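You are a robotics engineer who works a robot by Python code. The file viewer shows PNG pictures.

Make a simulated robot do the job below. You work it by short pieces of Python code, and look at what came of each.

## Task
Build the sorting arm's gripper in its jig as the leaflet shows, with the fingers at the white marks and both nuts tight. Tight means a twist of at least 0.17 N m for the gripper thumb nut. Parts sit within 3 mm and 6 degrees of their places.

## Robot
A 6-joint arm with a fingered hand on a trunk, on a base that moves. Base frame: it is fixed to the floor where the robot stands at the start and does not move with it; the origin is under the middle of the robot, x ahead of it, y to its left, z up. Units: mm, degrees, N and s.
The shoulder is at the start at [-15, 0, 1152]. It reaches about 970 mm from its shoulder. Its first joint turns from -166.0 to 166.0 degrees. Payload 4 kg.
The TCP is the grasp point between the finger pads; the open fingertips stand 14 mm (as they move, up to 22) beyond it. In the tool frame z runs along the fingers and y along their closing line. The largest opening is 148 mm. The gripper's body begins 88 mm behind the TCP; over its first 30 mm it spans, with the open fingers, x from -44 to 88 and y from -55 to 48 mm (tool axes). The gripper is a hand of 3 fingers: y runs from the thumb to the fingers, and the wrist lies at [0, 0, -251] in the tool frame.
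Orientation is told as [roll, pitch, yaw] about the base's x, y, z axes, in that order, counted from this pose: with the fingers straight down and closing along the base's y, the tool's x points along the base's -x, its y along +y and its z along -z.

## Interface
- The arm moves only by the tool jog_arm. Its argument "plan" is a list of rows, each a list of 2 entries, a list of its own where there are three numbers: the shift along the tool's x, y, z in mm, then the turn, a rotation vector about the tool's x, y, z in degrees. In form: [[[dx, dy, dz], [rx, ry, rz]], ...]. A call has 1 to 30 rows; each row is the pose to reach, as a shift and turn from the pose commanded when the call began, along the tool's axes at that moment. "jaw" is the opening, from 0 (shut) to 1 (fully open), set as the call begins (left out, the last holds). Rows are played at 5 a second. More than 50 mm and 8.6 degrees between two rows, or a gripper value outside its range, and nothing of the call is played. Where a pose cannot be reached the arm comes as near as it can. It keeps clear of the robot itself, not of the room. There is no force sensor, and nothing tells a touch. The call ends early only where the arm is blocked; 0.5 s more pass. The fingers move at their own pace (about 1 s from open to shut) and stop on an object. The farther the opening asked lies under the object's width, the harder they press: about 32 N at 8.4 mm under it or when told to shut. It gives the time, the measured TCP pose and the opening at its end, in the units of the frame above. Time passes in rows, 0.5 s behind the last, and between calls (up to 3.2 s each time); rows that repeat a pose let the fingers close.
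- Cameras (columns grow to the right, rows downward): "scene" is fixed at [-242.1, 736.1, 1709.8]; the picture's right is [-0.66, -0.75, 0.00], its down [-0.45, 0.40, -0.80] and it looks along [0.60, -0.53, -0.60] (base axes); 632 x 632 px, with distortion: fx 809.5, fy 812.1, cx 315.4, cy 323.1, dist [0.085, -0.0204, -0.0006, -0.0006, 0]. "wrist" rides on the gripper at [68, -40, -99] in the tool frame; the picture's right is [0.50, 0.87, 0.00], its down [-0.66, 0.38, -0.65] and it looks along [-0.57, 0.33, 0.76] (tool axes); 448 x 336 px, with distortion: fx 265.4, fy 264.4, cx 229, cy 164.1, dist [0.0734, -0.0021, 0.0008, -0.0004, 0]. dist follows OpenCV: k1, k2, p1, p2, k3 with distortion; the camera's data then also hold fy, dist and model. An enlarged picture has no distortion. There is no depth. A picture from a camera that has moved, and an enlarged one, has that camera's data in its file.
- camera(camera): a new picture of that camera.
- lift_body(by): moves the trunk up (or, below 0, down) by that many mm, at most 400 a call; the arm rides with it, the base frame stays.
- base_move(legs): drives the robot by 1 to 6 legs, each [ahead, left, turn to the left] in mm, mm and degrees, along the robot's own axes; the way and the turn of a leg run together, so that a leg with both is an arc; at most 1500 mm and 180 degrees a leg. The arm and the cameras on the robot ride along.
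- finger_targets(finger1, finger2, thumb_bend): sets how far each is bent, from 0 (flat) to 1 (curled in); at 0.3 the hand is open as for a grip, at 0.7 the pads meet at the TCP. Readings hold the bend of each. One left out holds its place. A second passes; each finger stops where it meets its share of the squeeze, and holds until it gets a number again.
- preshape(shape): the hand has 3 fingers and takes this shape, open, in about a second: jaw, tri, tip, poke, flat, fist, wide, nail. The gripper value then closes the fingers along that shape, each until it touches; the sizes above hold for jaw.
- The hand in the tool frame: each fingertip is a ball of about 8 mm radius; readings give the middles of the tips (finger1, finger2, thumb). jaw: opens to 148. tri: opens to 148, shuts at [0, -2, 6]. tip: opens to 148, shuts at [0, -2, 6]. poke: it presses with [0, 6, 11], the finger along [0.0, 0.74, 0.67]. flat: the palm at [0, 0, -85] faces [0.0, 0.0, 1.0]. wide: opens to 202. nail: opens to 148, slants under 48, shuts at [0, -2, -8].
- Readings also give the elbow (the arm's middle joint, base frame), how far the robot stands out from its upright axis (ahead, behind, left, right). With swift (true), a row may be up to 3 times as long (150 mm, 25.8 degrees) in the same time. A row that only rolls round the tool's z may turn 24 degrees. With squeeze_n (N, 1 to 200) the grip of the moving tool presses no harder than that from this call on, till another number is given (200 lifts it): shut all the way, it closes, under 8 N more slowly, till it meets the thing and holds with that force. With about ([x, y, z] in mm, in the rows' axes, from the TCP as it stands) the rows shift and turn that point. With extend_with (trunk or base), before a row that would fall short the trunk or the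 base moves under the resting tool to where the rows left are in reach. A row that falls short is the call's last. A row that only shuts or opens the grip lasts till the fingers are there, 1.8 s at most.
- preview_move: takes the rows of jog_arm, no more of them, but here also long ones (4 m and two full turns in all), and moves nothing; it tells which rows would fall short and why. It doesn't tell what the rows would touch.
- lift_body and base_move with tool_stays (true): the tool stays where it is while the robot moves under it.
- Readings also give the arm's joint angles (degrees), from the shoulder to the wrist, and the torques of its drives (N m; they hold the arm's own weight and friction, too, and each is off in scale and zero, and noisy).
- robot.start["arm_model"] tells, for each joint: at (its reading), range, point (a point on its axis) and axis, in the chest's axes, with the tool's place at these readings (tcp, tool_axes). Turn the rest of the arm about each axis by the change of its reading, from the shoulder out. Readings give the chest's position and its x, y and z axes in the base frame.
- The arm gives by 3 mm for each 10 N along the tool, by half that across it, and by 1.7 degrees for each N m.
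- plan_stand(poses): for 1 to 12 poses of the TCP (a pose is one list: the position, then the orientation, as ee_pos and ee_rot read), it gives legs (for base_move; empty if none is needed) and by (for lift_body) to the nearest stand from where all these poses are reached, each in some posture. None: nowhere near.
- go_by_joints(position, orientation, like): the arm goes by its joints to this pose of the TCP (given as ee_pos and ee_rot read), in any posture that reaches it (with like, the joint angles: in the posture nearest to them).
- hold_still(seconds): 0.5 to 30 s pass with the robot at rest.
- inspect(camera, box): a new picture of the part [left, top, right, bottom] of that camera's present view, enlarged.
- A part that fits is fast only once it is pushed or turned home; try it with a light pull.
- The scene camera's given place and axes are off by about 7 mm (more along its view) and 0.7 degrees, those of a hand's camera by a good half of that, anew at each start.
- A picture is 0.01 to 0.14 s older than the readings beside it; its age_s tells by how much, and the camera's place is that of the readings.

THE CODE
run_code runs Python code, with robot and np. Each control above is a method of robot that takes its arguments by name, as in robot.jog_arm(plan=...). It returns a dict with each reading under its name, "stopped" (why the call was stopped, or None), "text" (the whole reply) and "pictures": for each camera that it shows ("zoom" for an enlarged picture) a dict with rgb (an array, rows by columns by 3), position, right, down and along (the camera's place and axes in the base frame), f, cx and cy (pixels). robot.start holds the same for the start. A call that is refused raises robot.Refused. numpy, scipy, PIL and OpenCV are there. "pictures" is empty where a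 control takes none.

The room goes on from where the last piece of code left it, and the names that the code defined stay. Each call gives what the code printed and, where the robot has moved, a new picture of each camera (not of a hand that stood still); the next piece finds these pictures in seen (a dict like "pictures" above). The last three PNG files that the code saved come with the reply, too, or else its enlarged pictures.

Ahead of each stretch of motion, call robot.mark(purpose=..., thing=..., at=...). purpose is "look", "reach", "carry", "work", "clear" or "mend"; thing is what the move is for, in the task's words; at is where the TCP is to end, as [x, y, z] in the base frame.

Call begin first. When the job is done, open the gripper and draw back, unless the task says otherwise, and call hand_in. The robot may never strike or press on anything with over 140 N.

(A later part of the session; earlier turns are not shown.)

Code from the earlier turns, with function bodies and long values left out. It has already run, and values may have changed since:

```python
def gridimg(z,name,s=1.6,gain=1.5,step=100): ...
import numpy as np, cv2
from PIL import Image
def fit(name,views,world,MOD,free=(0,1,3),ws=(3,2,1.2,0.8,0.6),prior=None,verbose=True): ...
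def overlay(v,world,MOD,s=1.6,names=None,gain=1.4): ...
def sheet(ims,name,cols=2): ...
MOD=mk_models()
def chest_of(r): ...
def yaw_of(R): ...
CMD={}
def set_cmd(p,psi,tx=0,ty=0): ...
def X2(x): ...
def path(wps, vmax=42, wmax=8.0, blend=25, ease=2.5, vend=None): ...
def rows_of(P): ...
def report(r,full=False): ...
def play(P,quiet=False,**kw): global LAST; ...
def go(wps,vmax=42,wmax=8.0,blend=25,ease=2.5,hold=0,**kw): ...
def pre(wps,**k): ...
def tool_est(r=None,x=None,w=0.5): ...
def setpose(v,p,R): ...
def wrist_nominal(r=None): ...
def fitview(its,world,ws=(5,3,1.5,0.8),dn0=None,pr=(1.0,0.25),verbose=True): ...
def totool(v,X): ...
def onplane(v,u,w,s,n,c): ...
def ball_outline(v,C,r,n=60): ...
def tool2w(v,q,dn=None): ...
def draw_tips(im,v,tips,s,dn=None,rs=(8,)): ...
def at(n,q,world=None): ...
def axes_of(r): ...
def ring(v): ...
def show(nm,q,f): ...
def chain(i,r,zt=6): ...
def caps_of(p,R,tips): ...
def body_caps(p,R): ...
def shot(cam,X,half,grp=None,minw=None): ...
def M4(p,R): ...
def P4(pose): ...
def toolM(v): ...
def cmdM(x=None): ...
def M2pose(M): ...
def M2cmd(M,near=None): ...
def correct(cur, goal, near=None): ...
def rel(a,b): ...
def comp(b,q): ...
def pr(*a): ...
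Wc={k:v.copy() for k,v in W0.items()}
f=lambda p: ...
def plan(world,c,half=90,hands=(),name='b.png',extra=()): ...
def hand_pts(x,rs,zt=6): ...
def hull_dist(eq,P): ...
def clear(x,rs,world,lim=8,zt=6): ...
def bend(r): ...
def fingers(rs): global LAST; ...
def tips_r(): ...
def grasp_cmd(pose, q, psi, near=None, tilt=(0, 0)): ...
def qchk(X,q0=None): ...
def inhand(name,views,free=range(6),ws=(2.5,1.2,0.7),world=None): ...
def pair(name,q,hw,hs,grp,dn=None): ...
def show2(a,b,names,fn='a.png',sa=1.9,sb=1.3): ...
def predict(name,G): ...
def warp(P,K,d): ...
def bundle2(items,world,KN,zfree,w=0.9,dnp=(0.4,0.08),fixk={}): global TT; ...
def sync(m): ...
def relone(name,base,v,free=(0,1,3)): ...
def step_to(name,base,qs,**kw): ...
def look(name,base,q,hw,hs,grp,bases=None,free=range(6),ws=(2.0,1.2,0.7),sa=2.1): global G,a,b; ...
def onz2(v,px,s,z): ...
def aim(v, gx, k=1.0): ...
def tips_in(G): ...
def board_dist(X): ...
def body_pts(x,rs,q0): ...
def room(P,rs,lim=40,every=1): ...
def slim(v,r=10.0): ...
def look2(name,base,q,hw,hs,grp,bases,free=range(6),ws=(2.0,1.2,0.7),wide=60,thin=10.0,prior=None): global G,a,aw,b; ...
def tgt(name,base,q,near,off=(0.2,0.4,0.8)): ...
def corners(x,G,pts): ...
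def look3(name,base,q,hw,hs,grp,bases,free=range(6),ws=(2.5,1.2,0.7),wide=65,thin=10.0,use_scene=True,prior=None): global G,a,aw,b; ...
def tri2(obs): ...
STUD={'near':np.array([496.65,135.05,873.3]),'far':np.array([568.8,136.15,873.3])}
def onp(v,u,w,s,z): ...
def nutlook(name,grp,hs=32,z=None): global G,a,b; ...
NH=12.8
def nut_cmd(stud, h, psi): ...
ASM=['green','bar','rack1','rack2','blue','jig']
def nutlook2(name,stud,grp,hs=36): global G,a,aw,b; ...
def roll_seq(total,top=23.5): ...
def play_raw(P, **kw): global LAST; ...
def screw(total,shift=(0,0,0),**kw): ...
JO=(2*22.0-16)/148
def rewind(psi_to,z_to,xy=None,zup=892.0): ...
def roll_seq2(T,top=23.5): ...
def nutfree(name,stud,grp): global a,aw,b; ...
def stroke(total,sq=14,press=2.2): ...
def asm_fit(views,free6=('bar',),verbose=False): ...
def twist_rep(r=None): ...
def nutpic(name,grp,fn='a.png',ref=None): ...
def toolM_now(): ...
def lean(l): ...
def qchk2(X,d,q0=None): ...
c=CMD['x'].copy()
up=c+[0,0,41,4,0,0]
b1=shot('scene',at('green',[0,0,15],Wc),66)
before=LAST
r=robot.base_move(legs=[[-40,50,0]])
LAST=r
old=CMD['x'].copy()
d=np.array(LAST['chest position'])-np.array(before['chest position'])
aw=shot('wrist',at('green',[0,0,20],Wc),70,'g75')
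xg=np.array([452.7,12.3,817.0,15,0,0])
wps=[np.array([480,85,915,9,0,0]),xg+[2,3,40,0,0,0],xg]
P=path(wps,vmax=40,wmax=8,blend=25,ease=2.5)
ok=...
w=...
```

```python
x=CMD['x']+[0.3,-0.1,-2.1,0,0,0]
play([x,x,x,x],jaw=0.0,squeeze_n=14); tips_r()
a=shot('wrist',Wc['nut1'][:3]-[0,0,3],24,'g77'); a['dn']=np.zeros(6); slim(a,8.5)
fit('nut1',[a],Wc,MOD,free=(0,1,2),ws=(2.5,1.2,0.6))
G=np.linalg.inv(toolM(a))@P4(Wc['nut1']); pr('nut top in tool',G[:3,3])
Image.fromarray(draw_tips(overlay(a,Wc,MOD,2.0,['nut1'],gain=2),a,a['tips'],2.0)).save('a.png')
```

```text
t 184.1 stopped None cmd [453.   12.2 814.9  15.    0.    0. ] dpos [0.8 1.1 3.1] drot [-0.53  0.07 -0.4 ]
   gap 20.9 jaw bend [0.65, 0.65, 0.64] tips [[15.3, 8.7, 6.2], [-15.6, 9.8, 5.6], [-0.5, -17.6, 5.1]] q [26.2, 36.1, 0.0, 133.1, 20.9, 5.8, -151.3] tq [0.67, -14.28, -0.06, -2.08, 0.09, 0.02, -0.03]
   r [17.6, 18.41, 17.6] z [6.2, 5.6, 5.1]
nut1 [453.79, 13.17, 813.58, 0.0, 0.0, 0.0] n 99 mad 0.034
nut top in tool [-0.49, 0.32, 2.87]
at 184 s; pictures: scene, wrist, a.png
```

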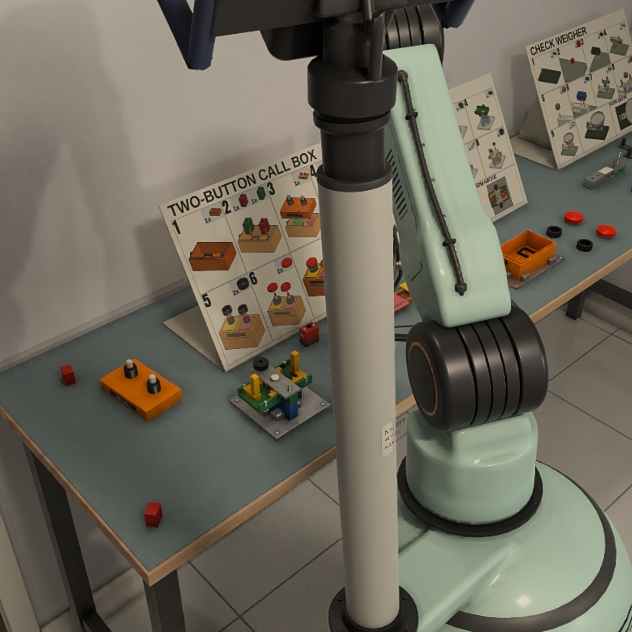

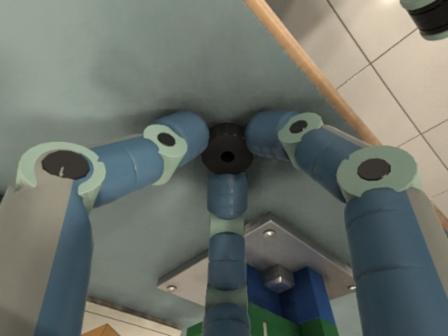

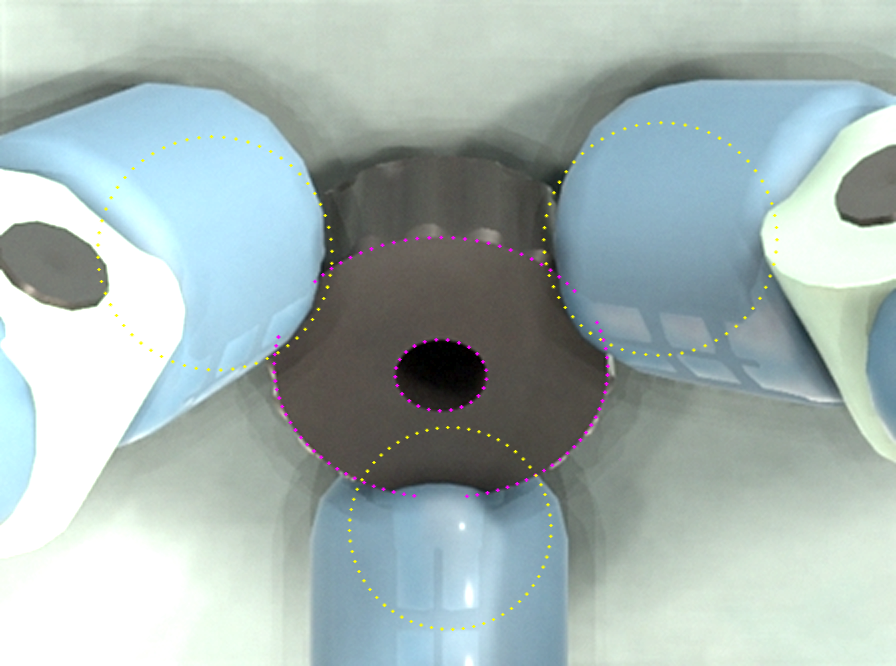

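```python
STUD['near']=at('blue',[0,-35.95,63.8],Wc); pr(STUD['near'])
G[:3,3]=[-0.1,0.0,2.2]
xh=nut_cmd('near',NH+3.8,70); xh[:3]-=[0.0,0.7,1.2]; pr(xh)
c=CMD['x'].copy()
wps=[c+[2,6,62,12,0,0],np.array([478,85,905,48,0,0]),np.r_[xh[:2],904,68,0,0],xh]
P=path(wps,vmax=34,wmax=8,blend=18,ease=3); print(len(P))
w={k:q for k,q in Wc.items() if k!='nut1'}; ok=True
for x,q in zip(P,qchk(P)):
    cl=[t for t in clear(x,[17.5]*3,w,10) if [k for k in t[1] if k!='table']]; print(np.round(x).tolist(),q[3:6].round(0),cl)
    if any(v<2 for t in cl for k,v in t[1].items() if k!='table') or q[5]<-171: ok=False
if ok:
    robot.mark(purpose='carry',thing='second thumb nut',at=[float(v) for v in xh[:3]-[0,0,8]])
    play(P); predict('nut1',G); ASM=['green','bar','rack1','rack2','blue','jig','nut2']
    nutlook2('nut1','near','g78')
```

```text
[496.55, 135.79, 873.31]
[496.51, 135.0, 890.91, 70.0, 0.0, 0.0]
10
[453.0, 13.0, 824.0, 17.0, 0.0, 0.0] [  21.    7. -154.] []
[454.0, 15.0, 843.0, 21.0, 0.0, 0.0] [  15.   10. -152.] []
[456.0, 21.0, 873.0, 27.0, 0.0, 0.0] [  10.   14. -153.] []
[463.0, 43.0, 887.0, 35.0, 0.0, 0.0] [   8.   16. -154.] []
[472.0, 68.0, 898.0, 43.0, 0.0, 0.0] [   6.   17. -156.] []
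[480.0, 90.0, 904.0, 50.0, 0.0, 0.0] [   4.   19. -158.] []
[487.0, 110.0, 904.0, 58.0, 0.0, 0.0] [   3.   19. -161.] []
[494.0, 127.0, 904.0, 65.0, 0.0, 0.0] [   2.   19. -164.] []
[497.0, 135.0, 898.0, 69.0, 0.0, 0.0] [   2.   18. -167.] []
[497.0, 135.0, 891.0, 70.0, 0.0, 0.0] [   2.   17. -168.] []
t 186.5 stopped None cmd [496.51 135.   890.91  70.     0.     0.  ] dpos [1.89 0.1  1.49] drot [ 0.   0.  -0.2]
   gap 20.1 jaw bend [0.65, 0.65, 0.64] tips [[15.0, 7.8, 5.9], [-15.6, 9.8, 5.6], [-0.6, -17.9, 6.1]] q [5.7, 23.4, 0.0, 133.3, 1.9, 17.5, -167.1] tq [0.6, -13.5, -0.19, -3.21, 0.08, -0.08, -0.02]
view offset [-0.01, 0.47, -0.01, -0.04, -0.0, 0.04] [('green', 234, 0.26), ('bar', 135, 0.63), ('rack1', 238, 0.43), ('rack2', 131, 0.28), ('blue', 66, 0.09), ('jig', 79, 0.1), ('nut2', 80, 0.09)]
nut1 [497.6, 135.74, 889.36, 55.14, 1.1, 0.96] n 176 mad 0.096
nut top in tool [-0.27, -0.07, 2.29] axis [0.74, -1.3, -57.28]
tool-stud [0.9, -0.27, 18.33] nut top - stud [1.06, -0.05, 16.04] nut bottom - stud [0.84, 0.19, 3.25]
at 187 s; pictures: scene, wrist, a.png, b.png
```

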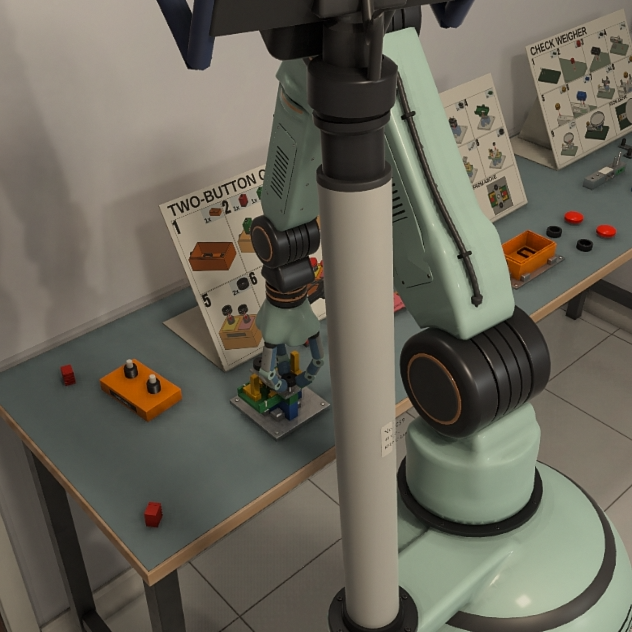

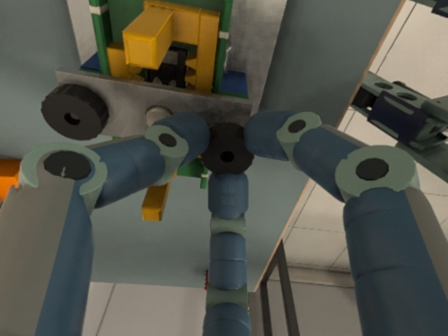

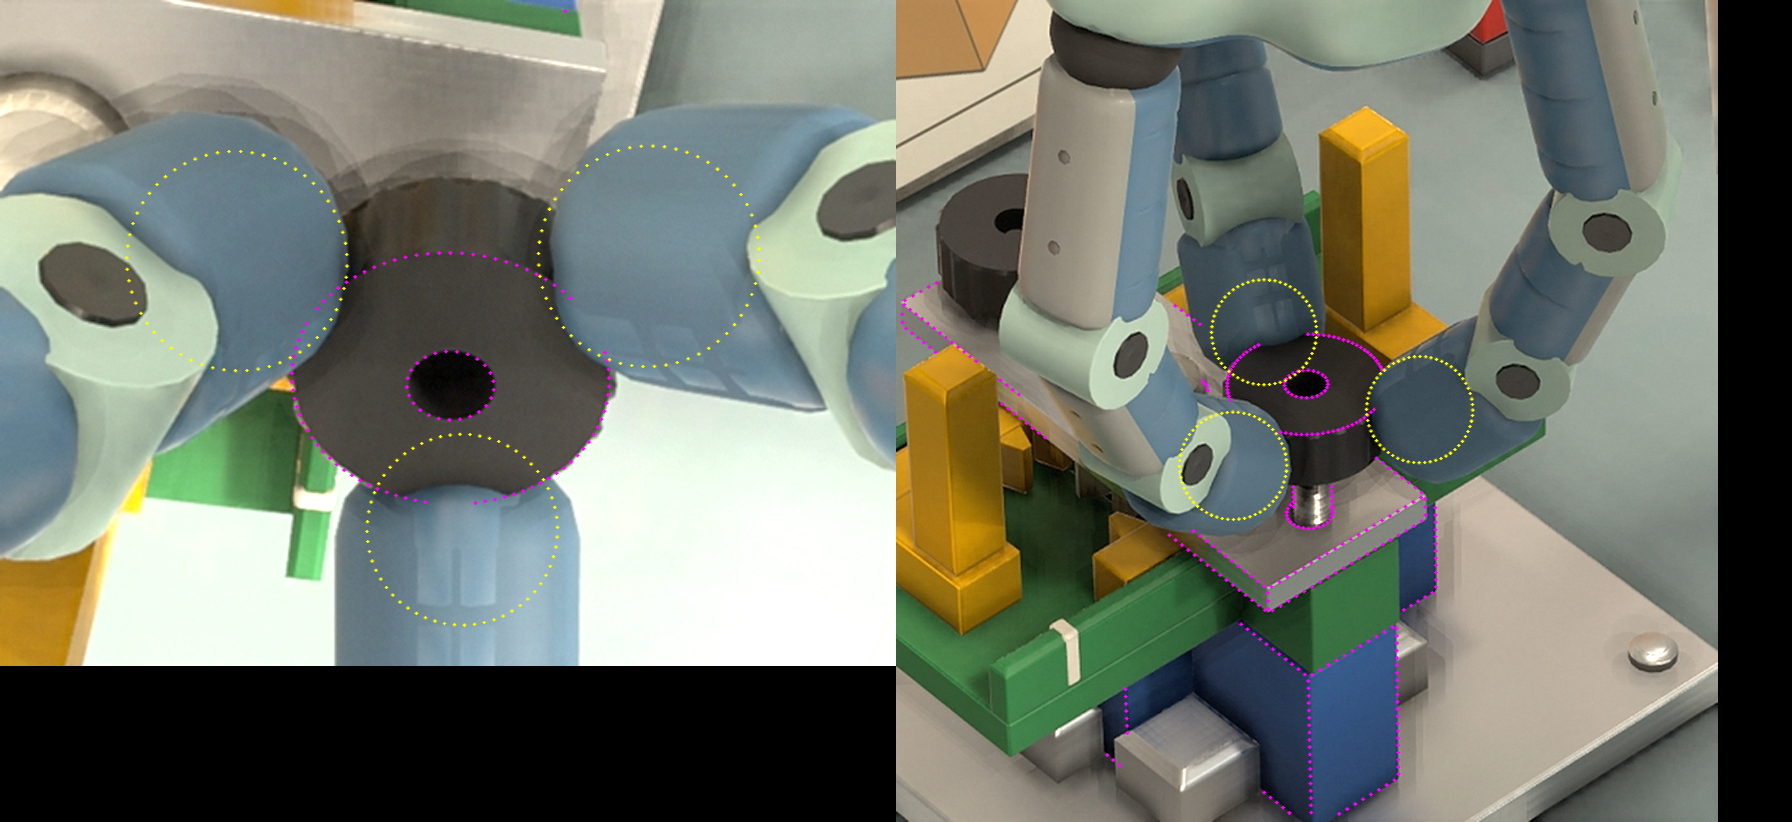

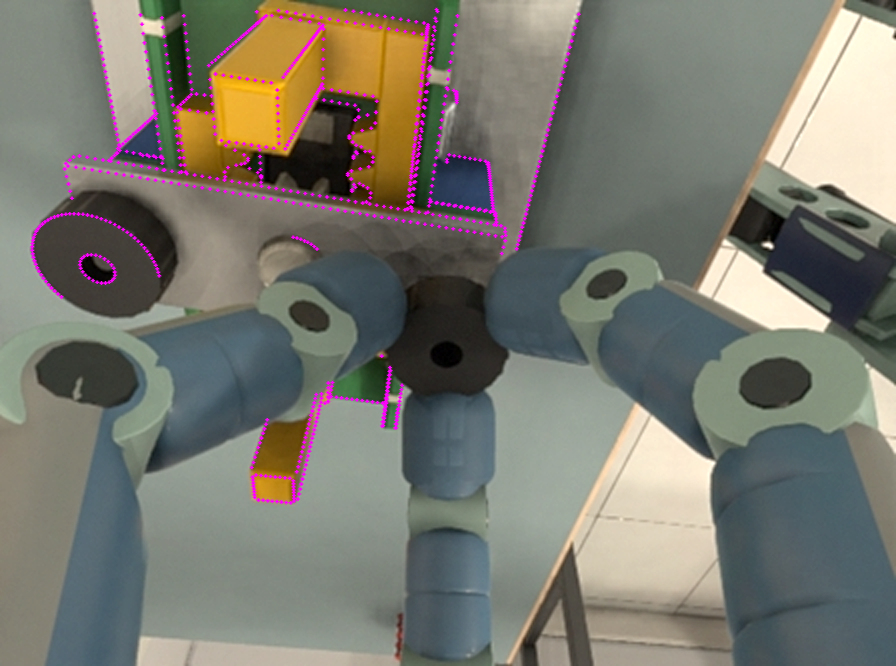

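```python
x=CMD['x']+[-0.8,-0.1,0,0,0,0]
play([x+[0,0,-1.2,0,0,0],x+[0,0,-3.0,0,0,0],x+[0,0,-5.0,0,0,0],x+[0,0,-7,0,0,0],x+[0,0,-8.7,0,0,0]]); predict('nut1',G)
nutlook2('nut1','near','g79')
```

```text
t 188.0 stopped None cmd [495.71 134.9  882.21  70.     0.     0.  ] dpos [1.29 0.5  0.79] drot [-0.03 -0.09 -0.3 ]
   gap 20.2 jaw bend [0.66, 0.66, 0.65] tips [[13.6, 7.8, 6.0], [-14.1, 8.5, 5.2], [-1.1, -16.2, 5.5]] q [5.9, 24.7, 0.0, 133.5, 2.1, 16.0, -167.4] tq [-0.49, -13.43, 0.14, -4.06, 0.03, -0.37, 0.02]
view offset [-0.8, -0.95, 0.31, 0.02, -0.21, 0.05] [('green', 255, 0.21), ('bar', 129, 0.68), ('rack1', 263, 0.29), ('rack2', 131, 0.34), ('blue', 62, 0.13), ('jig', 81, 0.21), ('nut2', 47, 0.17)]
nut1 [496.46, 135.85, 881.35, 55.11, -0.69, -0.4] n 144 mad 0.133
nut top in tool [-1.86, -0.28, 1.57] axis [-0.6, 0.38, -57.3]
tool-stud [-0.99, -1.59, 9.6] nut top - stud [-0.08, 0.06, 8.03] nut bottom - stud [0.01, -0.1, -4.76]
at 188 s; pictures: scene, wrist, a.png, b.png
```

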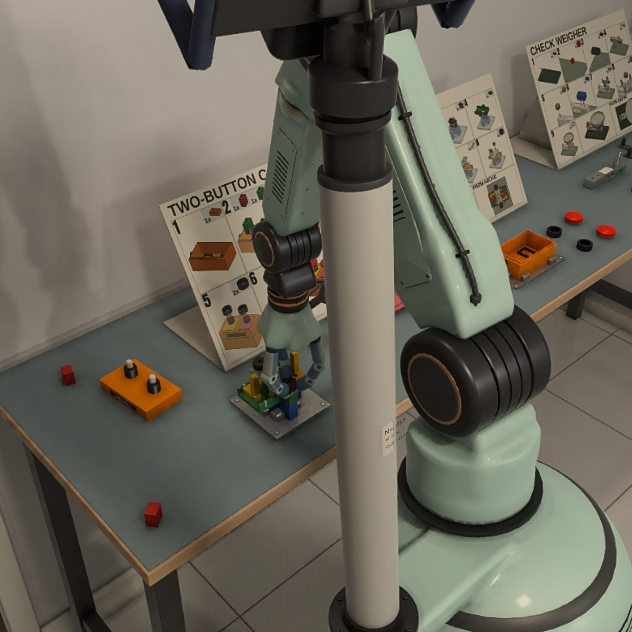

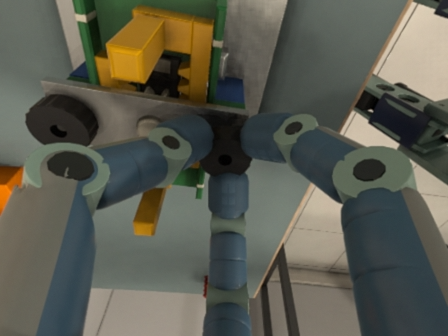

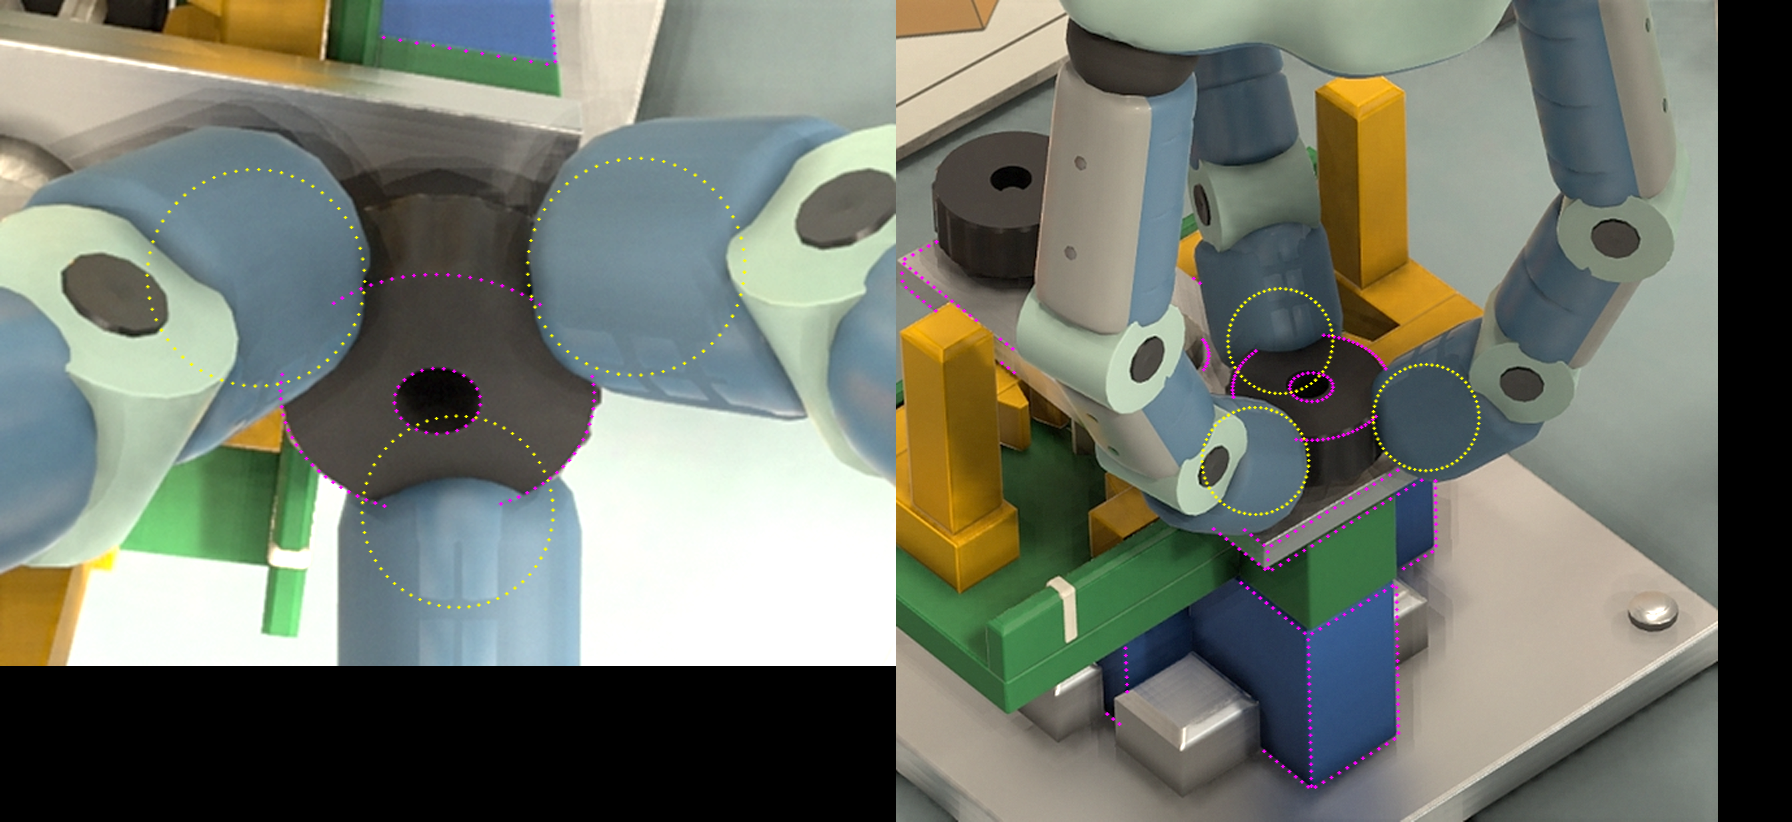

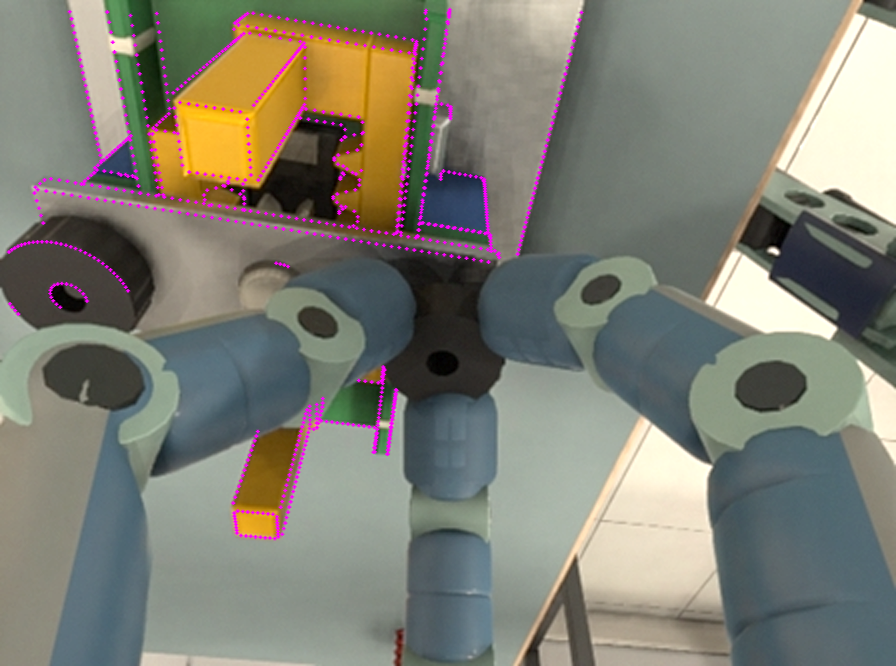

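```python
robot.mark(purpose='work',thing='second thumb nut',at=[496.5,135.8,880.])
r=screw(-334,(0.6,1.0,-1.1)); twist_rep()
XY=CMD['x'][:2].copy()
if abs(r['joint torques'][-1])<0.11 and not r['stopped']:
    rewind(70,880.5+1.6,xy=XY); Wc['nut1'][2]=880.5; nutfree('nut1','near','g80')
```

```text
t 191.8 stopped None cmd [ 496.31  135.9   881.11 -264.      0.      0.  ] dpos [ 1.39 -1.4   0.69] drot [-0.21  0.08 -0.3 ]
   gap 19.4 jaw bend [0.66, 0.66, 0.65] tips [[13.5, 8.0, 5.5], [-15.4, 8.4, 5.4], [-1.1, -16.2, 5.5]] q [5.5, 24.8, 0.0, 133.2, 1.0, 16.3, 168.0] tq [-1.06, -13.66, -0.13, -3.72, 0.18, -0.3, 0.01]
   torque 0.01 lateral [0.18, 0.43, -1.1]
   r [15.69, 17.54, 16.2] z [5.5, 5.4, 5.5]
t 196.7 stopped None cmd [496.31 135.9  882.1   70.     0.     0.  ] dpos [0.49 0.8  0.5 ] drot [-0.12  0.26  0.1 ]
   gap 26.5 jaw bend [0.63, 0.63, 0.63] tips [[18.8, 10.5, 5.6], [-18.7, 11.6, 5.3], [0.3, -21.1, 5.1]] q [5.5, 24.8, 0.0, 133.1, 1.2, 16.5, -166.3] tq [0.05, -13.31, -0.17, -3.32, 0.09, -0.05, -0.03]
nut1 [496.34, 135.66, 880.43, 55.11, 0.0, 0.0] n 214 mad 0.14
tool-nut [0.3, 0.15, 3.3] nut top [496.34, 135.66, 880.43] tq -0.03
at 197 s; pictures: scene, wrist, a.png
```

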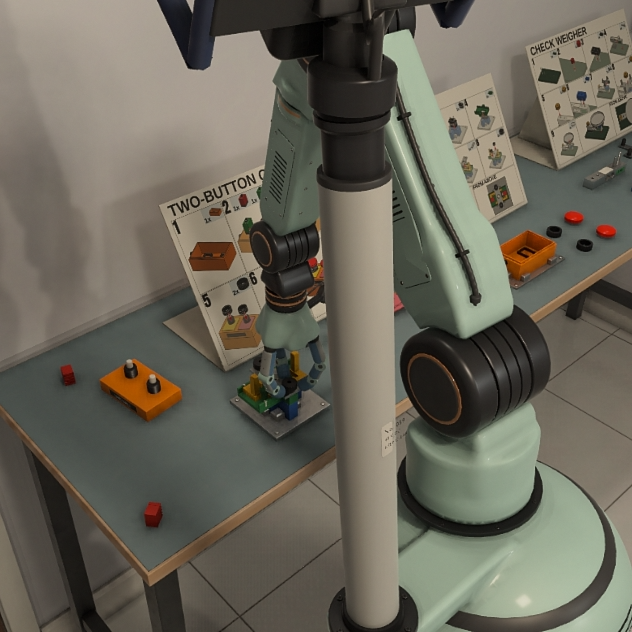

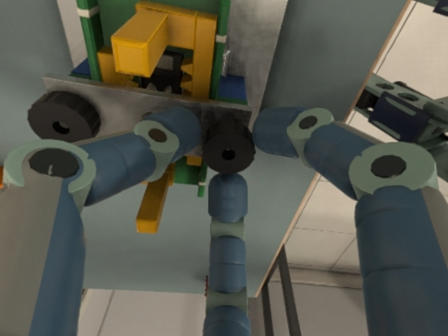

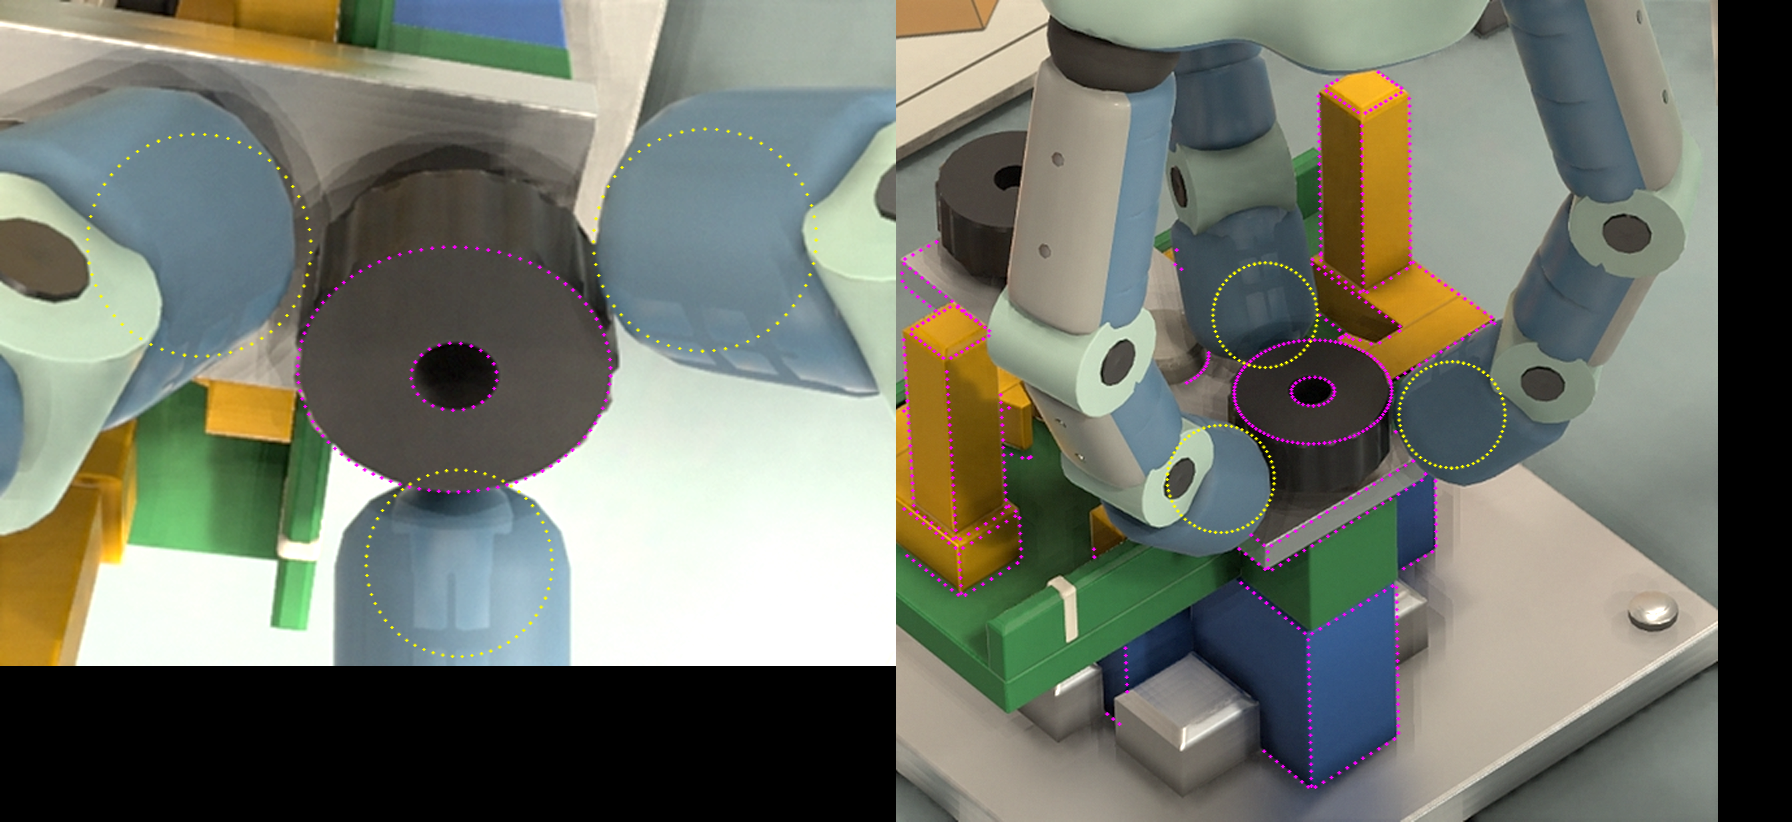

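```python
for k in range(3):
    zt=Wc['nut1'][2]
    r=stroke(-334,press=2.0)
    if abs(r['joint torques'][-1])>0.09 or r['stopped']: print('torque'); break
    rewind(70,zt-0.93+1.4,xy=XY)
    Wc['nut1'][2]-=0.93; nutfree('nut1','near','g%d'%(81+k))
```

```text
t 201.2 stopped None cmd [ 496.31  135.9   880.1  -264.      0.      0.  ] dpos [-0.11  0.4   1.5 ] drot [-0.3  -0.03 -0.2 ]
   gap 19.5 jaw bend [0.65, 0.66, 0.65] tips [[15.0, 8.5, 4.7], [-13.4, 7.7, 5.1], [0.1, -17.4, 6.3]] q [5.4, 25.0, 0.0, 133.4, 0.8, 15.8, 168.3] tq [0.81, -14.02, 0.02, -3.68, 0.12, 0.19, -0.01]
   lateral [-0.14, 0.03, 0.1]
   r [17.24, 15.45, 17.4] z [4.7, 5.1, 6.3]
t 206.0 stopped None cmd [496.31 135.9  880.9   70.     0.     0.  ] dpos [1.89 0.7  1.3 ] drot [-0.35 -0.09 -0.1 ]
   gap 27.0 jaw bend [0.63, 0.63, 0.63] tips [[18.3, 11.1, 6.1], [-18.8, 11.2, 5.6], [-0.4, -22.4, 6.2]] q [5.4, 24.8, 0.0, 133.3, 0.6, 16.0, -165.5] tq [0.18, -13.52, -0.15, -3.21, 0.11, -0.08, -0.01]
nut1 [496.57, 135.28, 879.73, 55.11, 0.0, 0.0] n 222 mad 0.147
tool-nut [0.41, 0.88, 2.62] nut top [496.57, 135.28, 879.73] tq -0.01
t 210.4 stopped None cmd [ 496.31  135.9   878.9  -264.      0.      0.  ] dpos [0.29 2.2  2.  ] drot [-0.21  0.08 -0.5 ]
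   gap 18.8 jaw bend [0.64, 0.65, 0.65] tips [[16.6, 9.5, 6.0], [-13.4, 9.1, 4.7], [0.4, -16.1, 5.8]] q [5.5, 25.3, 0.0, 133.2, 1.6, 15.8, 167.7] tq [-0.06, -13.39, -0.23, -2.46, 0.03, 0.22, -0.03]
   lateral [-0.07, -1.18, 0.4]
   r [19.13, 16.15, 16.1] z [6.0, 4.7, 5.8]
t 215.4 stopped None cmd [496.31 135.9  880.2   70.     0.     0.  ] dpos [ 1.19 -0.1   1.  ] drot [-0.16 -0.15 -0.4 ]
   gap 27.0 jaw bend [0.62, 0.62, 0.63] tips [[18.9, 11.5, 5.5], [-19.1, 10.4, 6.0], [-0.2, -22.1, 5.4]] q [5.5, 25.1, 0.0, 133.3, 1.3, 15.8, -166.1] tq [0.39, -13.57, -0.18, -3.06, 0.07, -0.04, 0.0]
nut1 [496.22, 135.55, 878.83, 55.11, 0.0, 0.0] n 219 mad 0.039
tool-nut [1.43, 0.63, 2.24] nut top [496.22, 135.55, 878.83] tq 0.0
t 220.1 stopped None cmd [ 496.31  135.9   878.2  -264.      0.      0.  ] dpos [0.89 0.2  1.9 ] drot [-0.23  0.28 -0.3 ]
   gap 19.0 jaw bend [0.64, 0.65, 0.65] tips [[15.6, 9.2, 6.4], [-14.1, 9.0, 6.3], [-0.3, -15.9, 5.2]] q [5.5, 25.5, 0.0, 133.1, 1.2, 15.9, 167.9] tq [0.0, -13.7, -0.03, -2.89, -0.06, 0.22, -0.05]
   lateral [0.17, -0.74, -0.3]
   r [18.11, 16.71, 15.9] z [6.4, 6.3, 5.2]
t 225.1 stopped None cmd [496.31 135.9  879.3   70.     0.     0.  ] dpos [1.49 0.4  1.4 ] drot [-0.16 -0.15 -0.1 ]
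   gap 28.3 jaw bend [0.62, 0.62, 0.62] tips [[18.2, 11.2, 5.5], [-19.8, 11.6, 6.5], [0.9, -21.0, 6.1]] q [5.4, 25.3, 0.0, 133.3, 1.1, 15.6, -166.2] tq [-0.13, -13.64, -0.2, -3.33, 0.0, -0.04, 0.01]
nut1 [496.27, 135.87, 877.81, 55.11, 0.0, 0.0] n 218 mad 0.076
tool-nut [1.02, -0.17, 2.52] nut top [496.27, 135.87, 877.81] tq 0.01
at 225 s; pictures: scene, wrist, a.png
```

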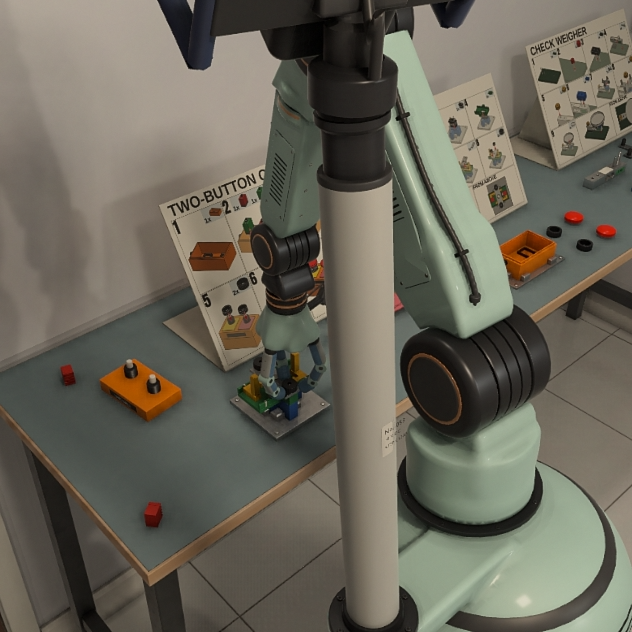

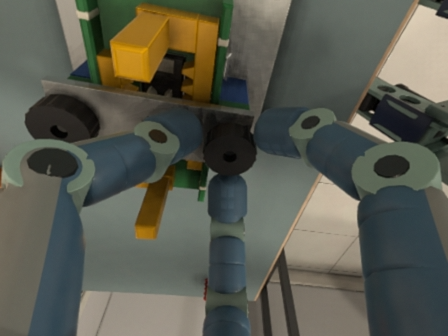

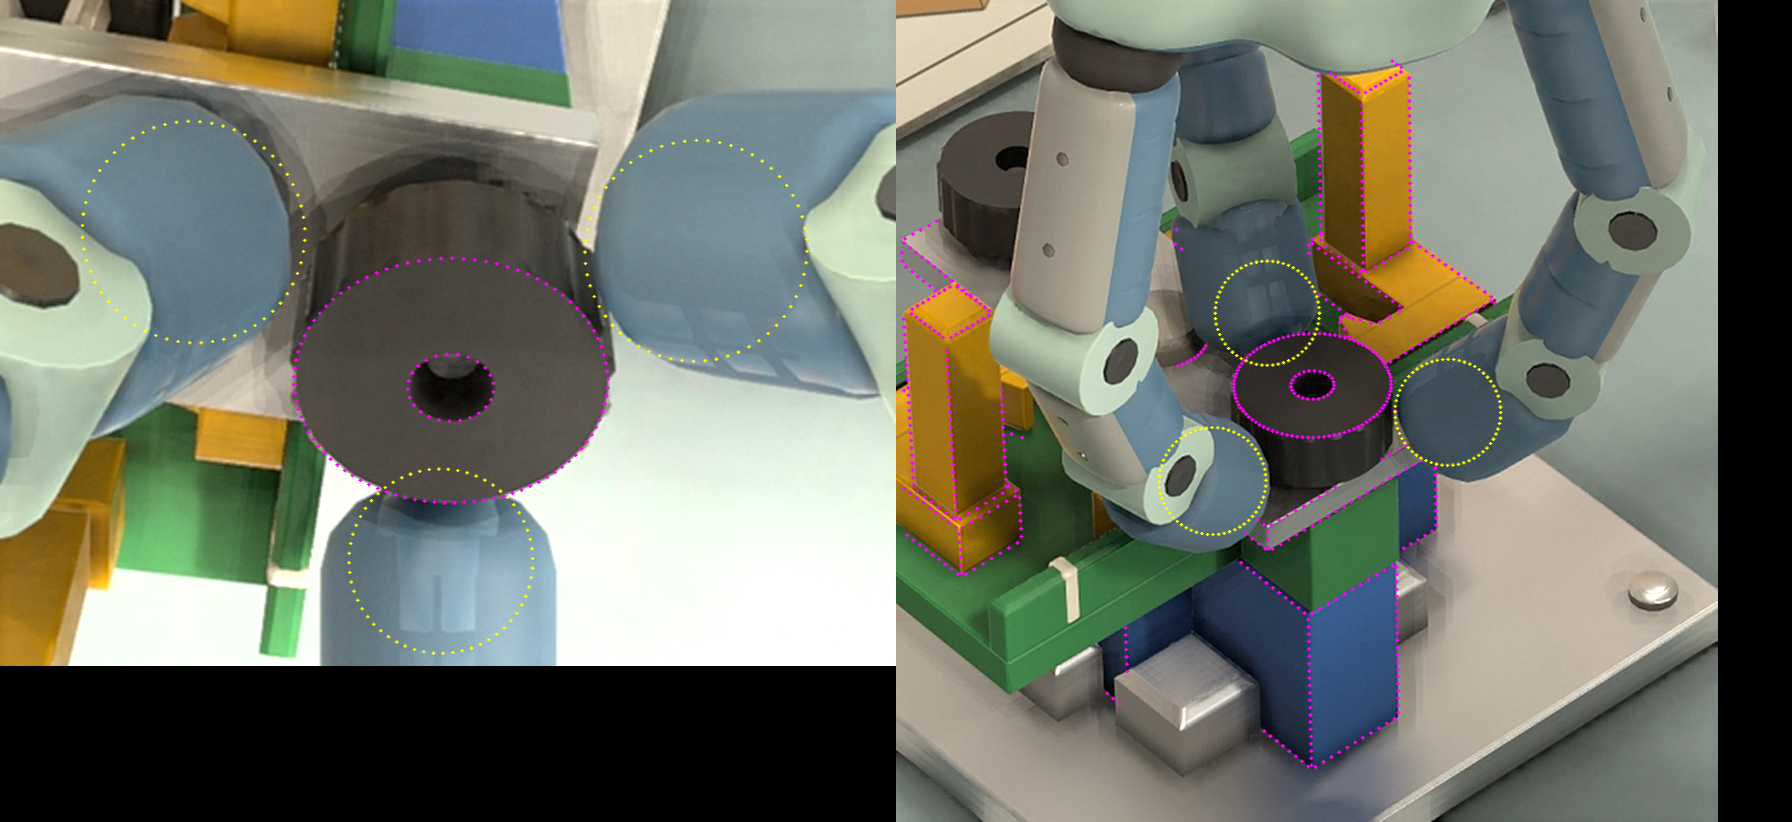

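```python
c=CMD['x']+[-0.6,0,0,0,0,0]
P=[c+[0,0,-0.4,0,0,0],c+[0,0,-0.9,0,0,0]]+[c+[0,0,-1.3,t,0,0] for t in roll_seq(-125,top=20)]
r=play_raw(P,jaw=0.0,squeeze_n=200); twist_rep()
def ribpic(g):
    z=shot('wrist',Wc['nut1'][:3]-[0,0,5],20,g); z['dn']=np.zeros(6); return overlay(z,Wc,MOD,2,[],gain=3)
RP_=[ribpic('g84')]
if r['joint torques'][-1]<0.08:
    c=CMD['x'].copy(); r=play_raw([c+[0,0,-0.1,t,0,0] for t in roll_seq(-66,top=18)]); twist_rep(); RP_.append(ribpic('g85'))
s_=shot('scene',Wc['nut1'][:3]-[0,0,5],30)
sheet(RP_,'c.png',cols=2); gridimg(s_,'d.png',1.5,1.8,5000)
```

```text
t 228.2 stopped None cmd [495.71 135.9  878.   -55.     0.     0.  ] dpos [ 0.79 -0.9   0.8 ] drot [ 0.  0. -0.]
   gap 21.9 jaw bend [0.65, 0.67, 0.64] tips [[16.0, 7.8, 5.1], [-11.9, 8.6, 3.6], [0.2, -16.4, 4.5]] q [5.8, 25.4, 0.0, 133.2, 2.2, 15.6, -42.6] tq [-0.19, -13.08, -0.23, -2.92, 0.24, 0.11, 0.05]
   torque 0.05 lateral [-1.25, -1.5, 0.2]
   r [17.76, 14.61, 16.4] z [5.1, 3.6, 4.5]
t 229.7 stopped None cmd [ 495.71  135.9   877.9  -121.      0.      0.  ] dpos [-1.01  0.4   1.8 ] drot [-0.15  0.33 -0.4 ]
   gap 21.8 jaw bend [0.65, 0.68, 0.64] tips [[20.8, 1.8, 4.6], [-8.9, 10.4, 3.6], [0.5, -14.3, 4.0]] q [5.6, 25.3, 0.0, 133.2, 1.3, 16.0, 24.6] tq [-0.52, -13.28, -0.25, -4.36, 0.39, -0.64, 0.15]
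   torque 0.15 lateral [-8.84, -4.56, 0.5]
   r [18.91, 12.91, 14.3] z [4.6, 3.6, 4.0]
at 230 s; pictures: scene, wrist, c.png, d.png
```

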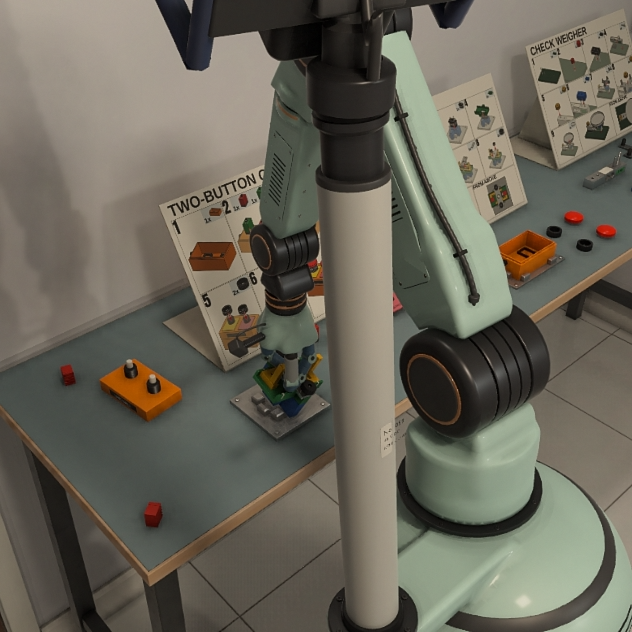

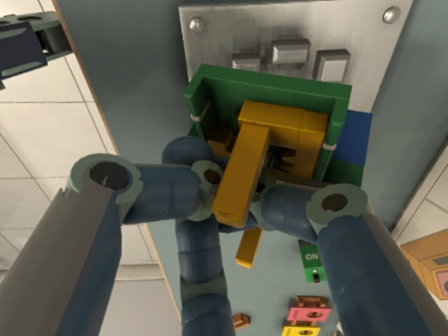

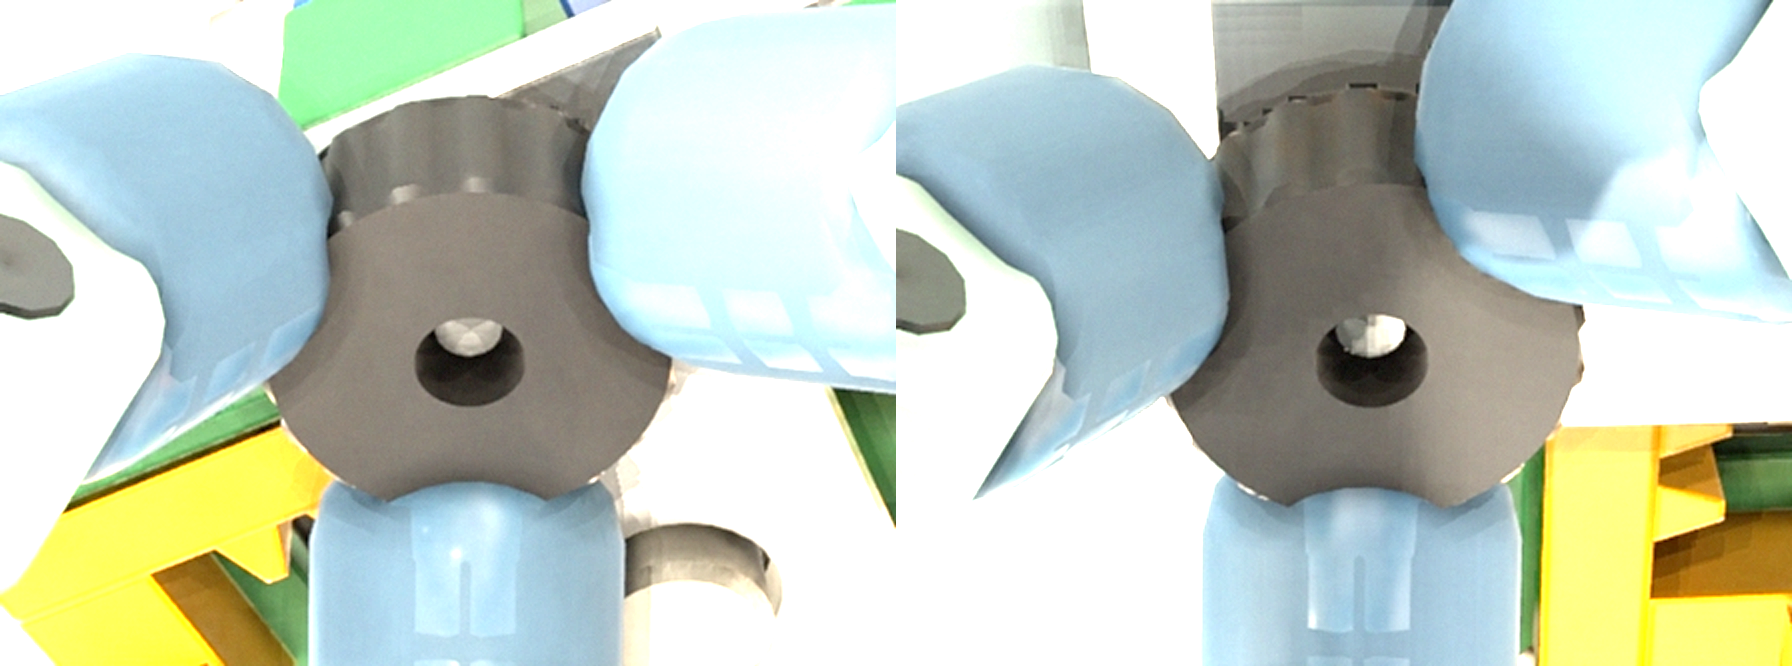

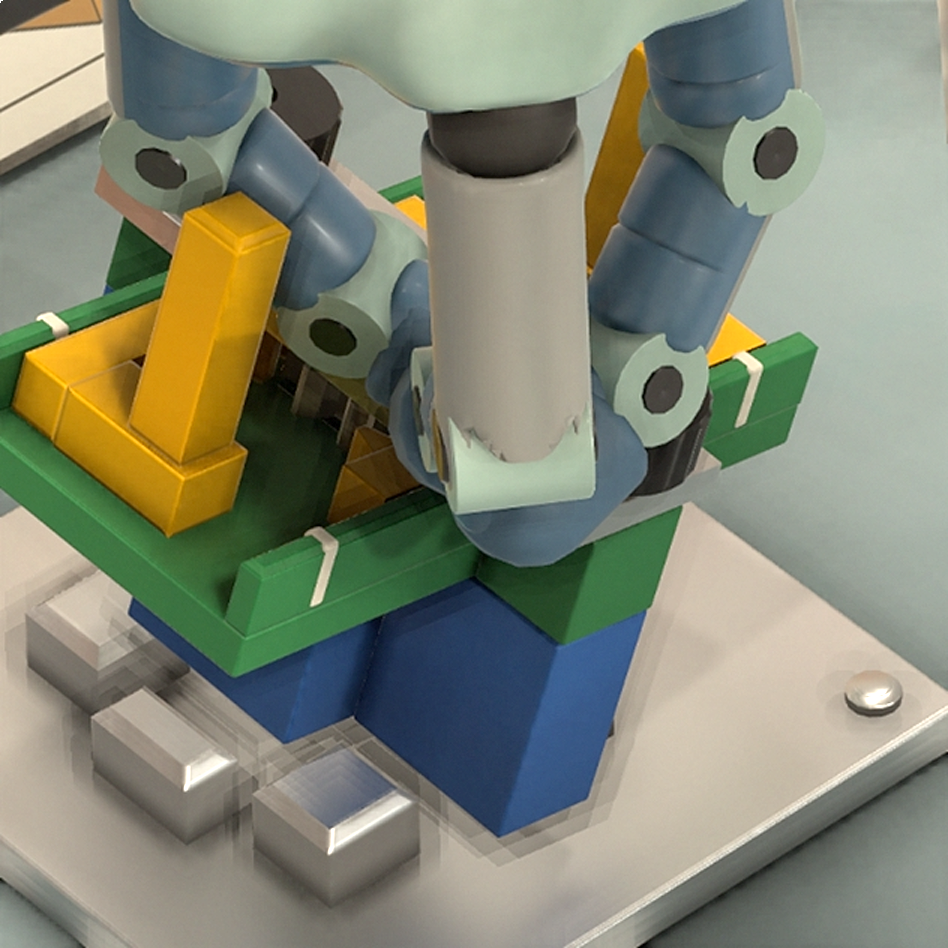

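```python
r=robot.camera(camera='wrist'); print({k:v for k,v in r.items() if k not in ('pictures','text')})
s_=shot('scene',at('green',[0,0,5],Wc),80); gridimg(s_,'d.png',1.7,1.6,100)
z=shot('wrist',at('green',[0,0,15],Wc),85,'g86'); z['dn']=np.zeros(6); gridimg(z,'c.png',2.4,1.8,100)
```

```text
{'stopped': None, 'taken': ''}
at 231 s; pictures: d.png, c.png
```

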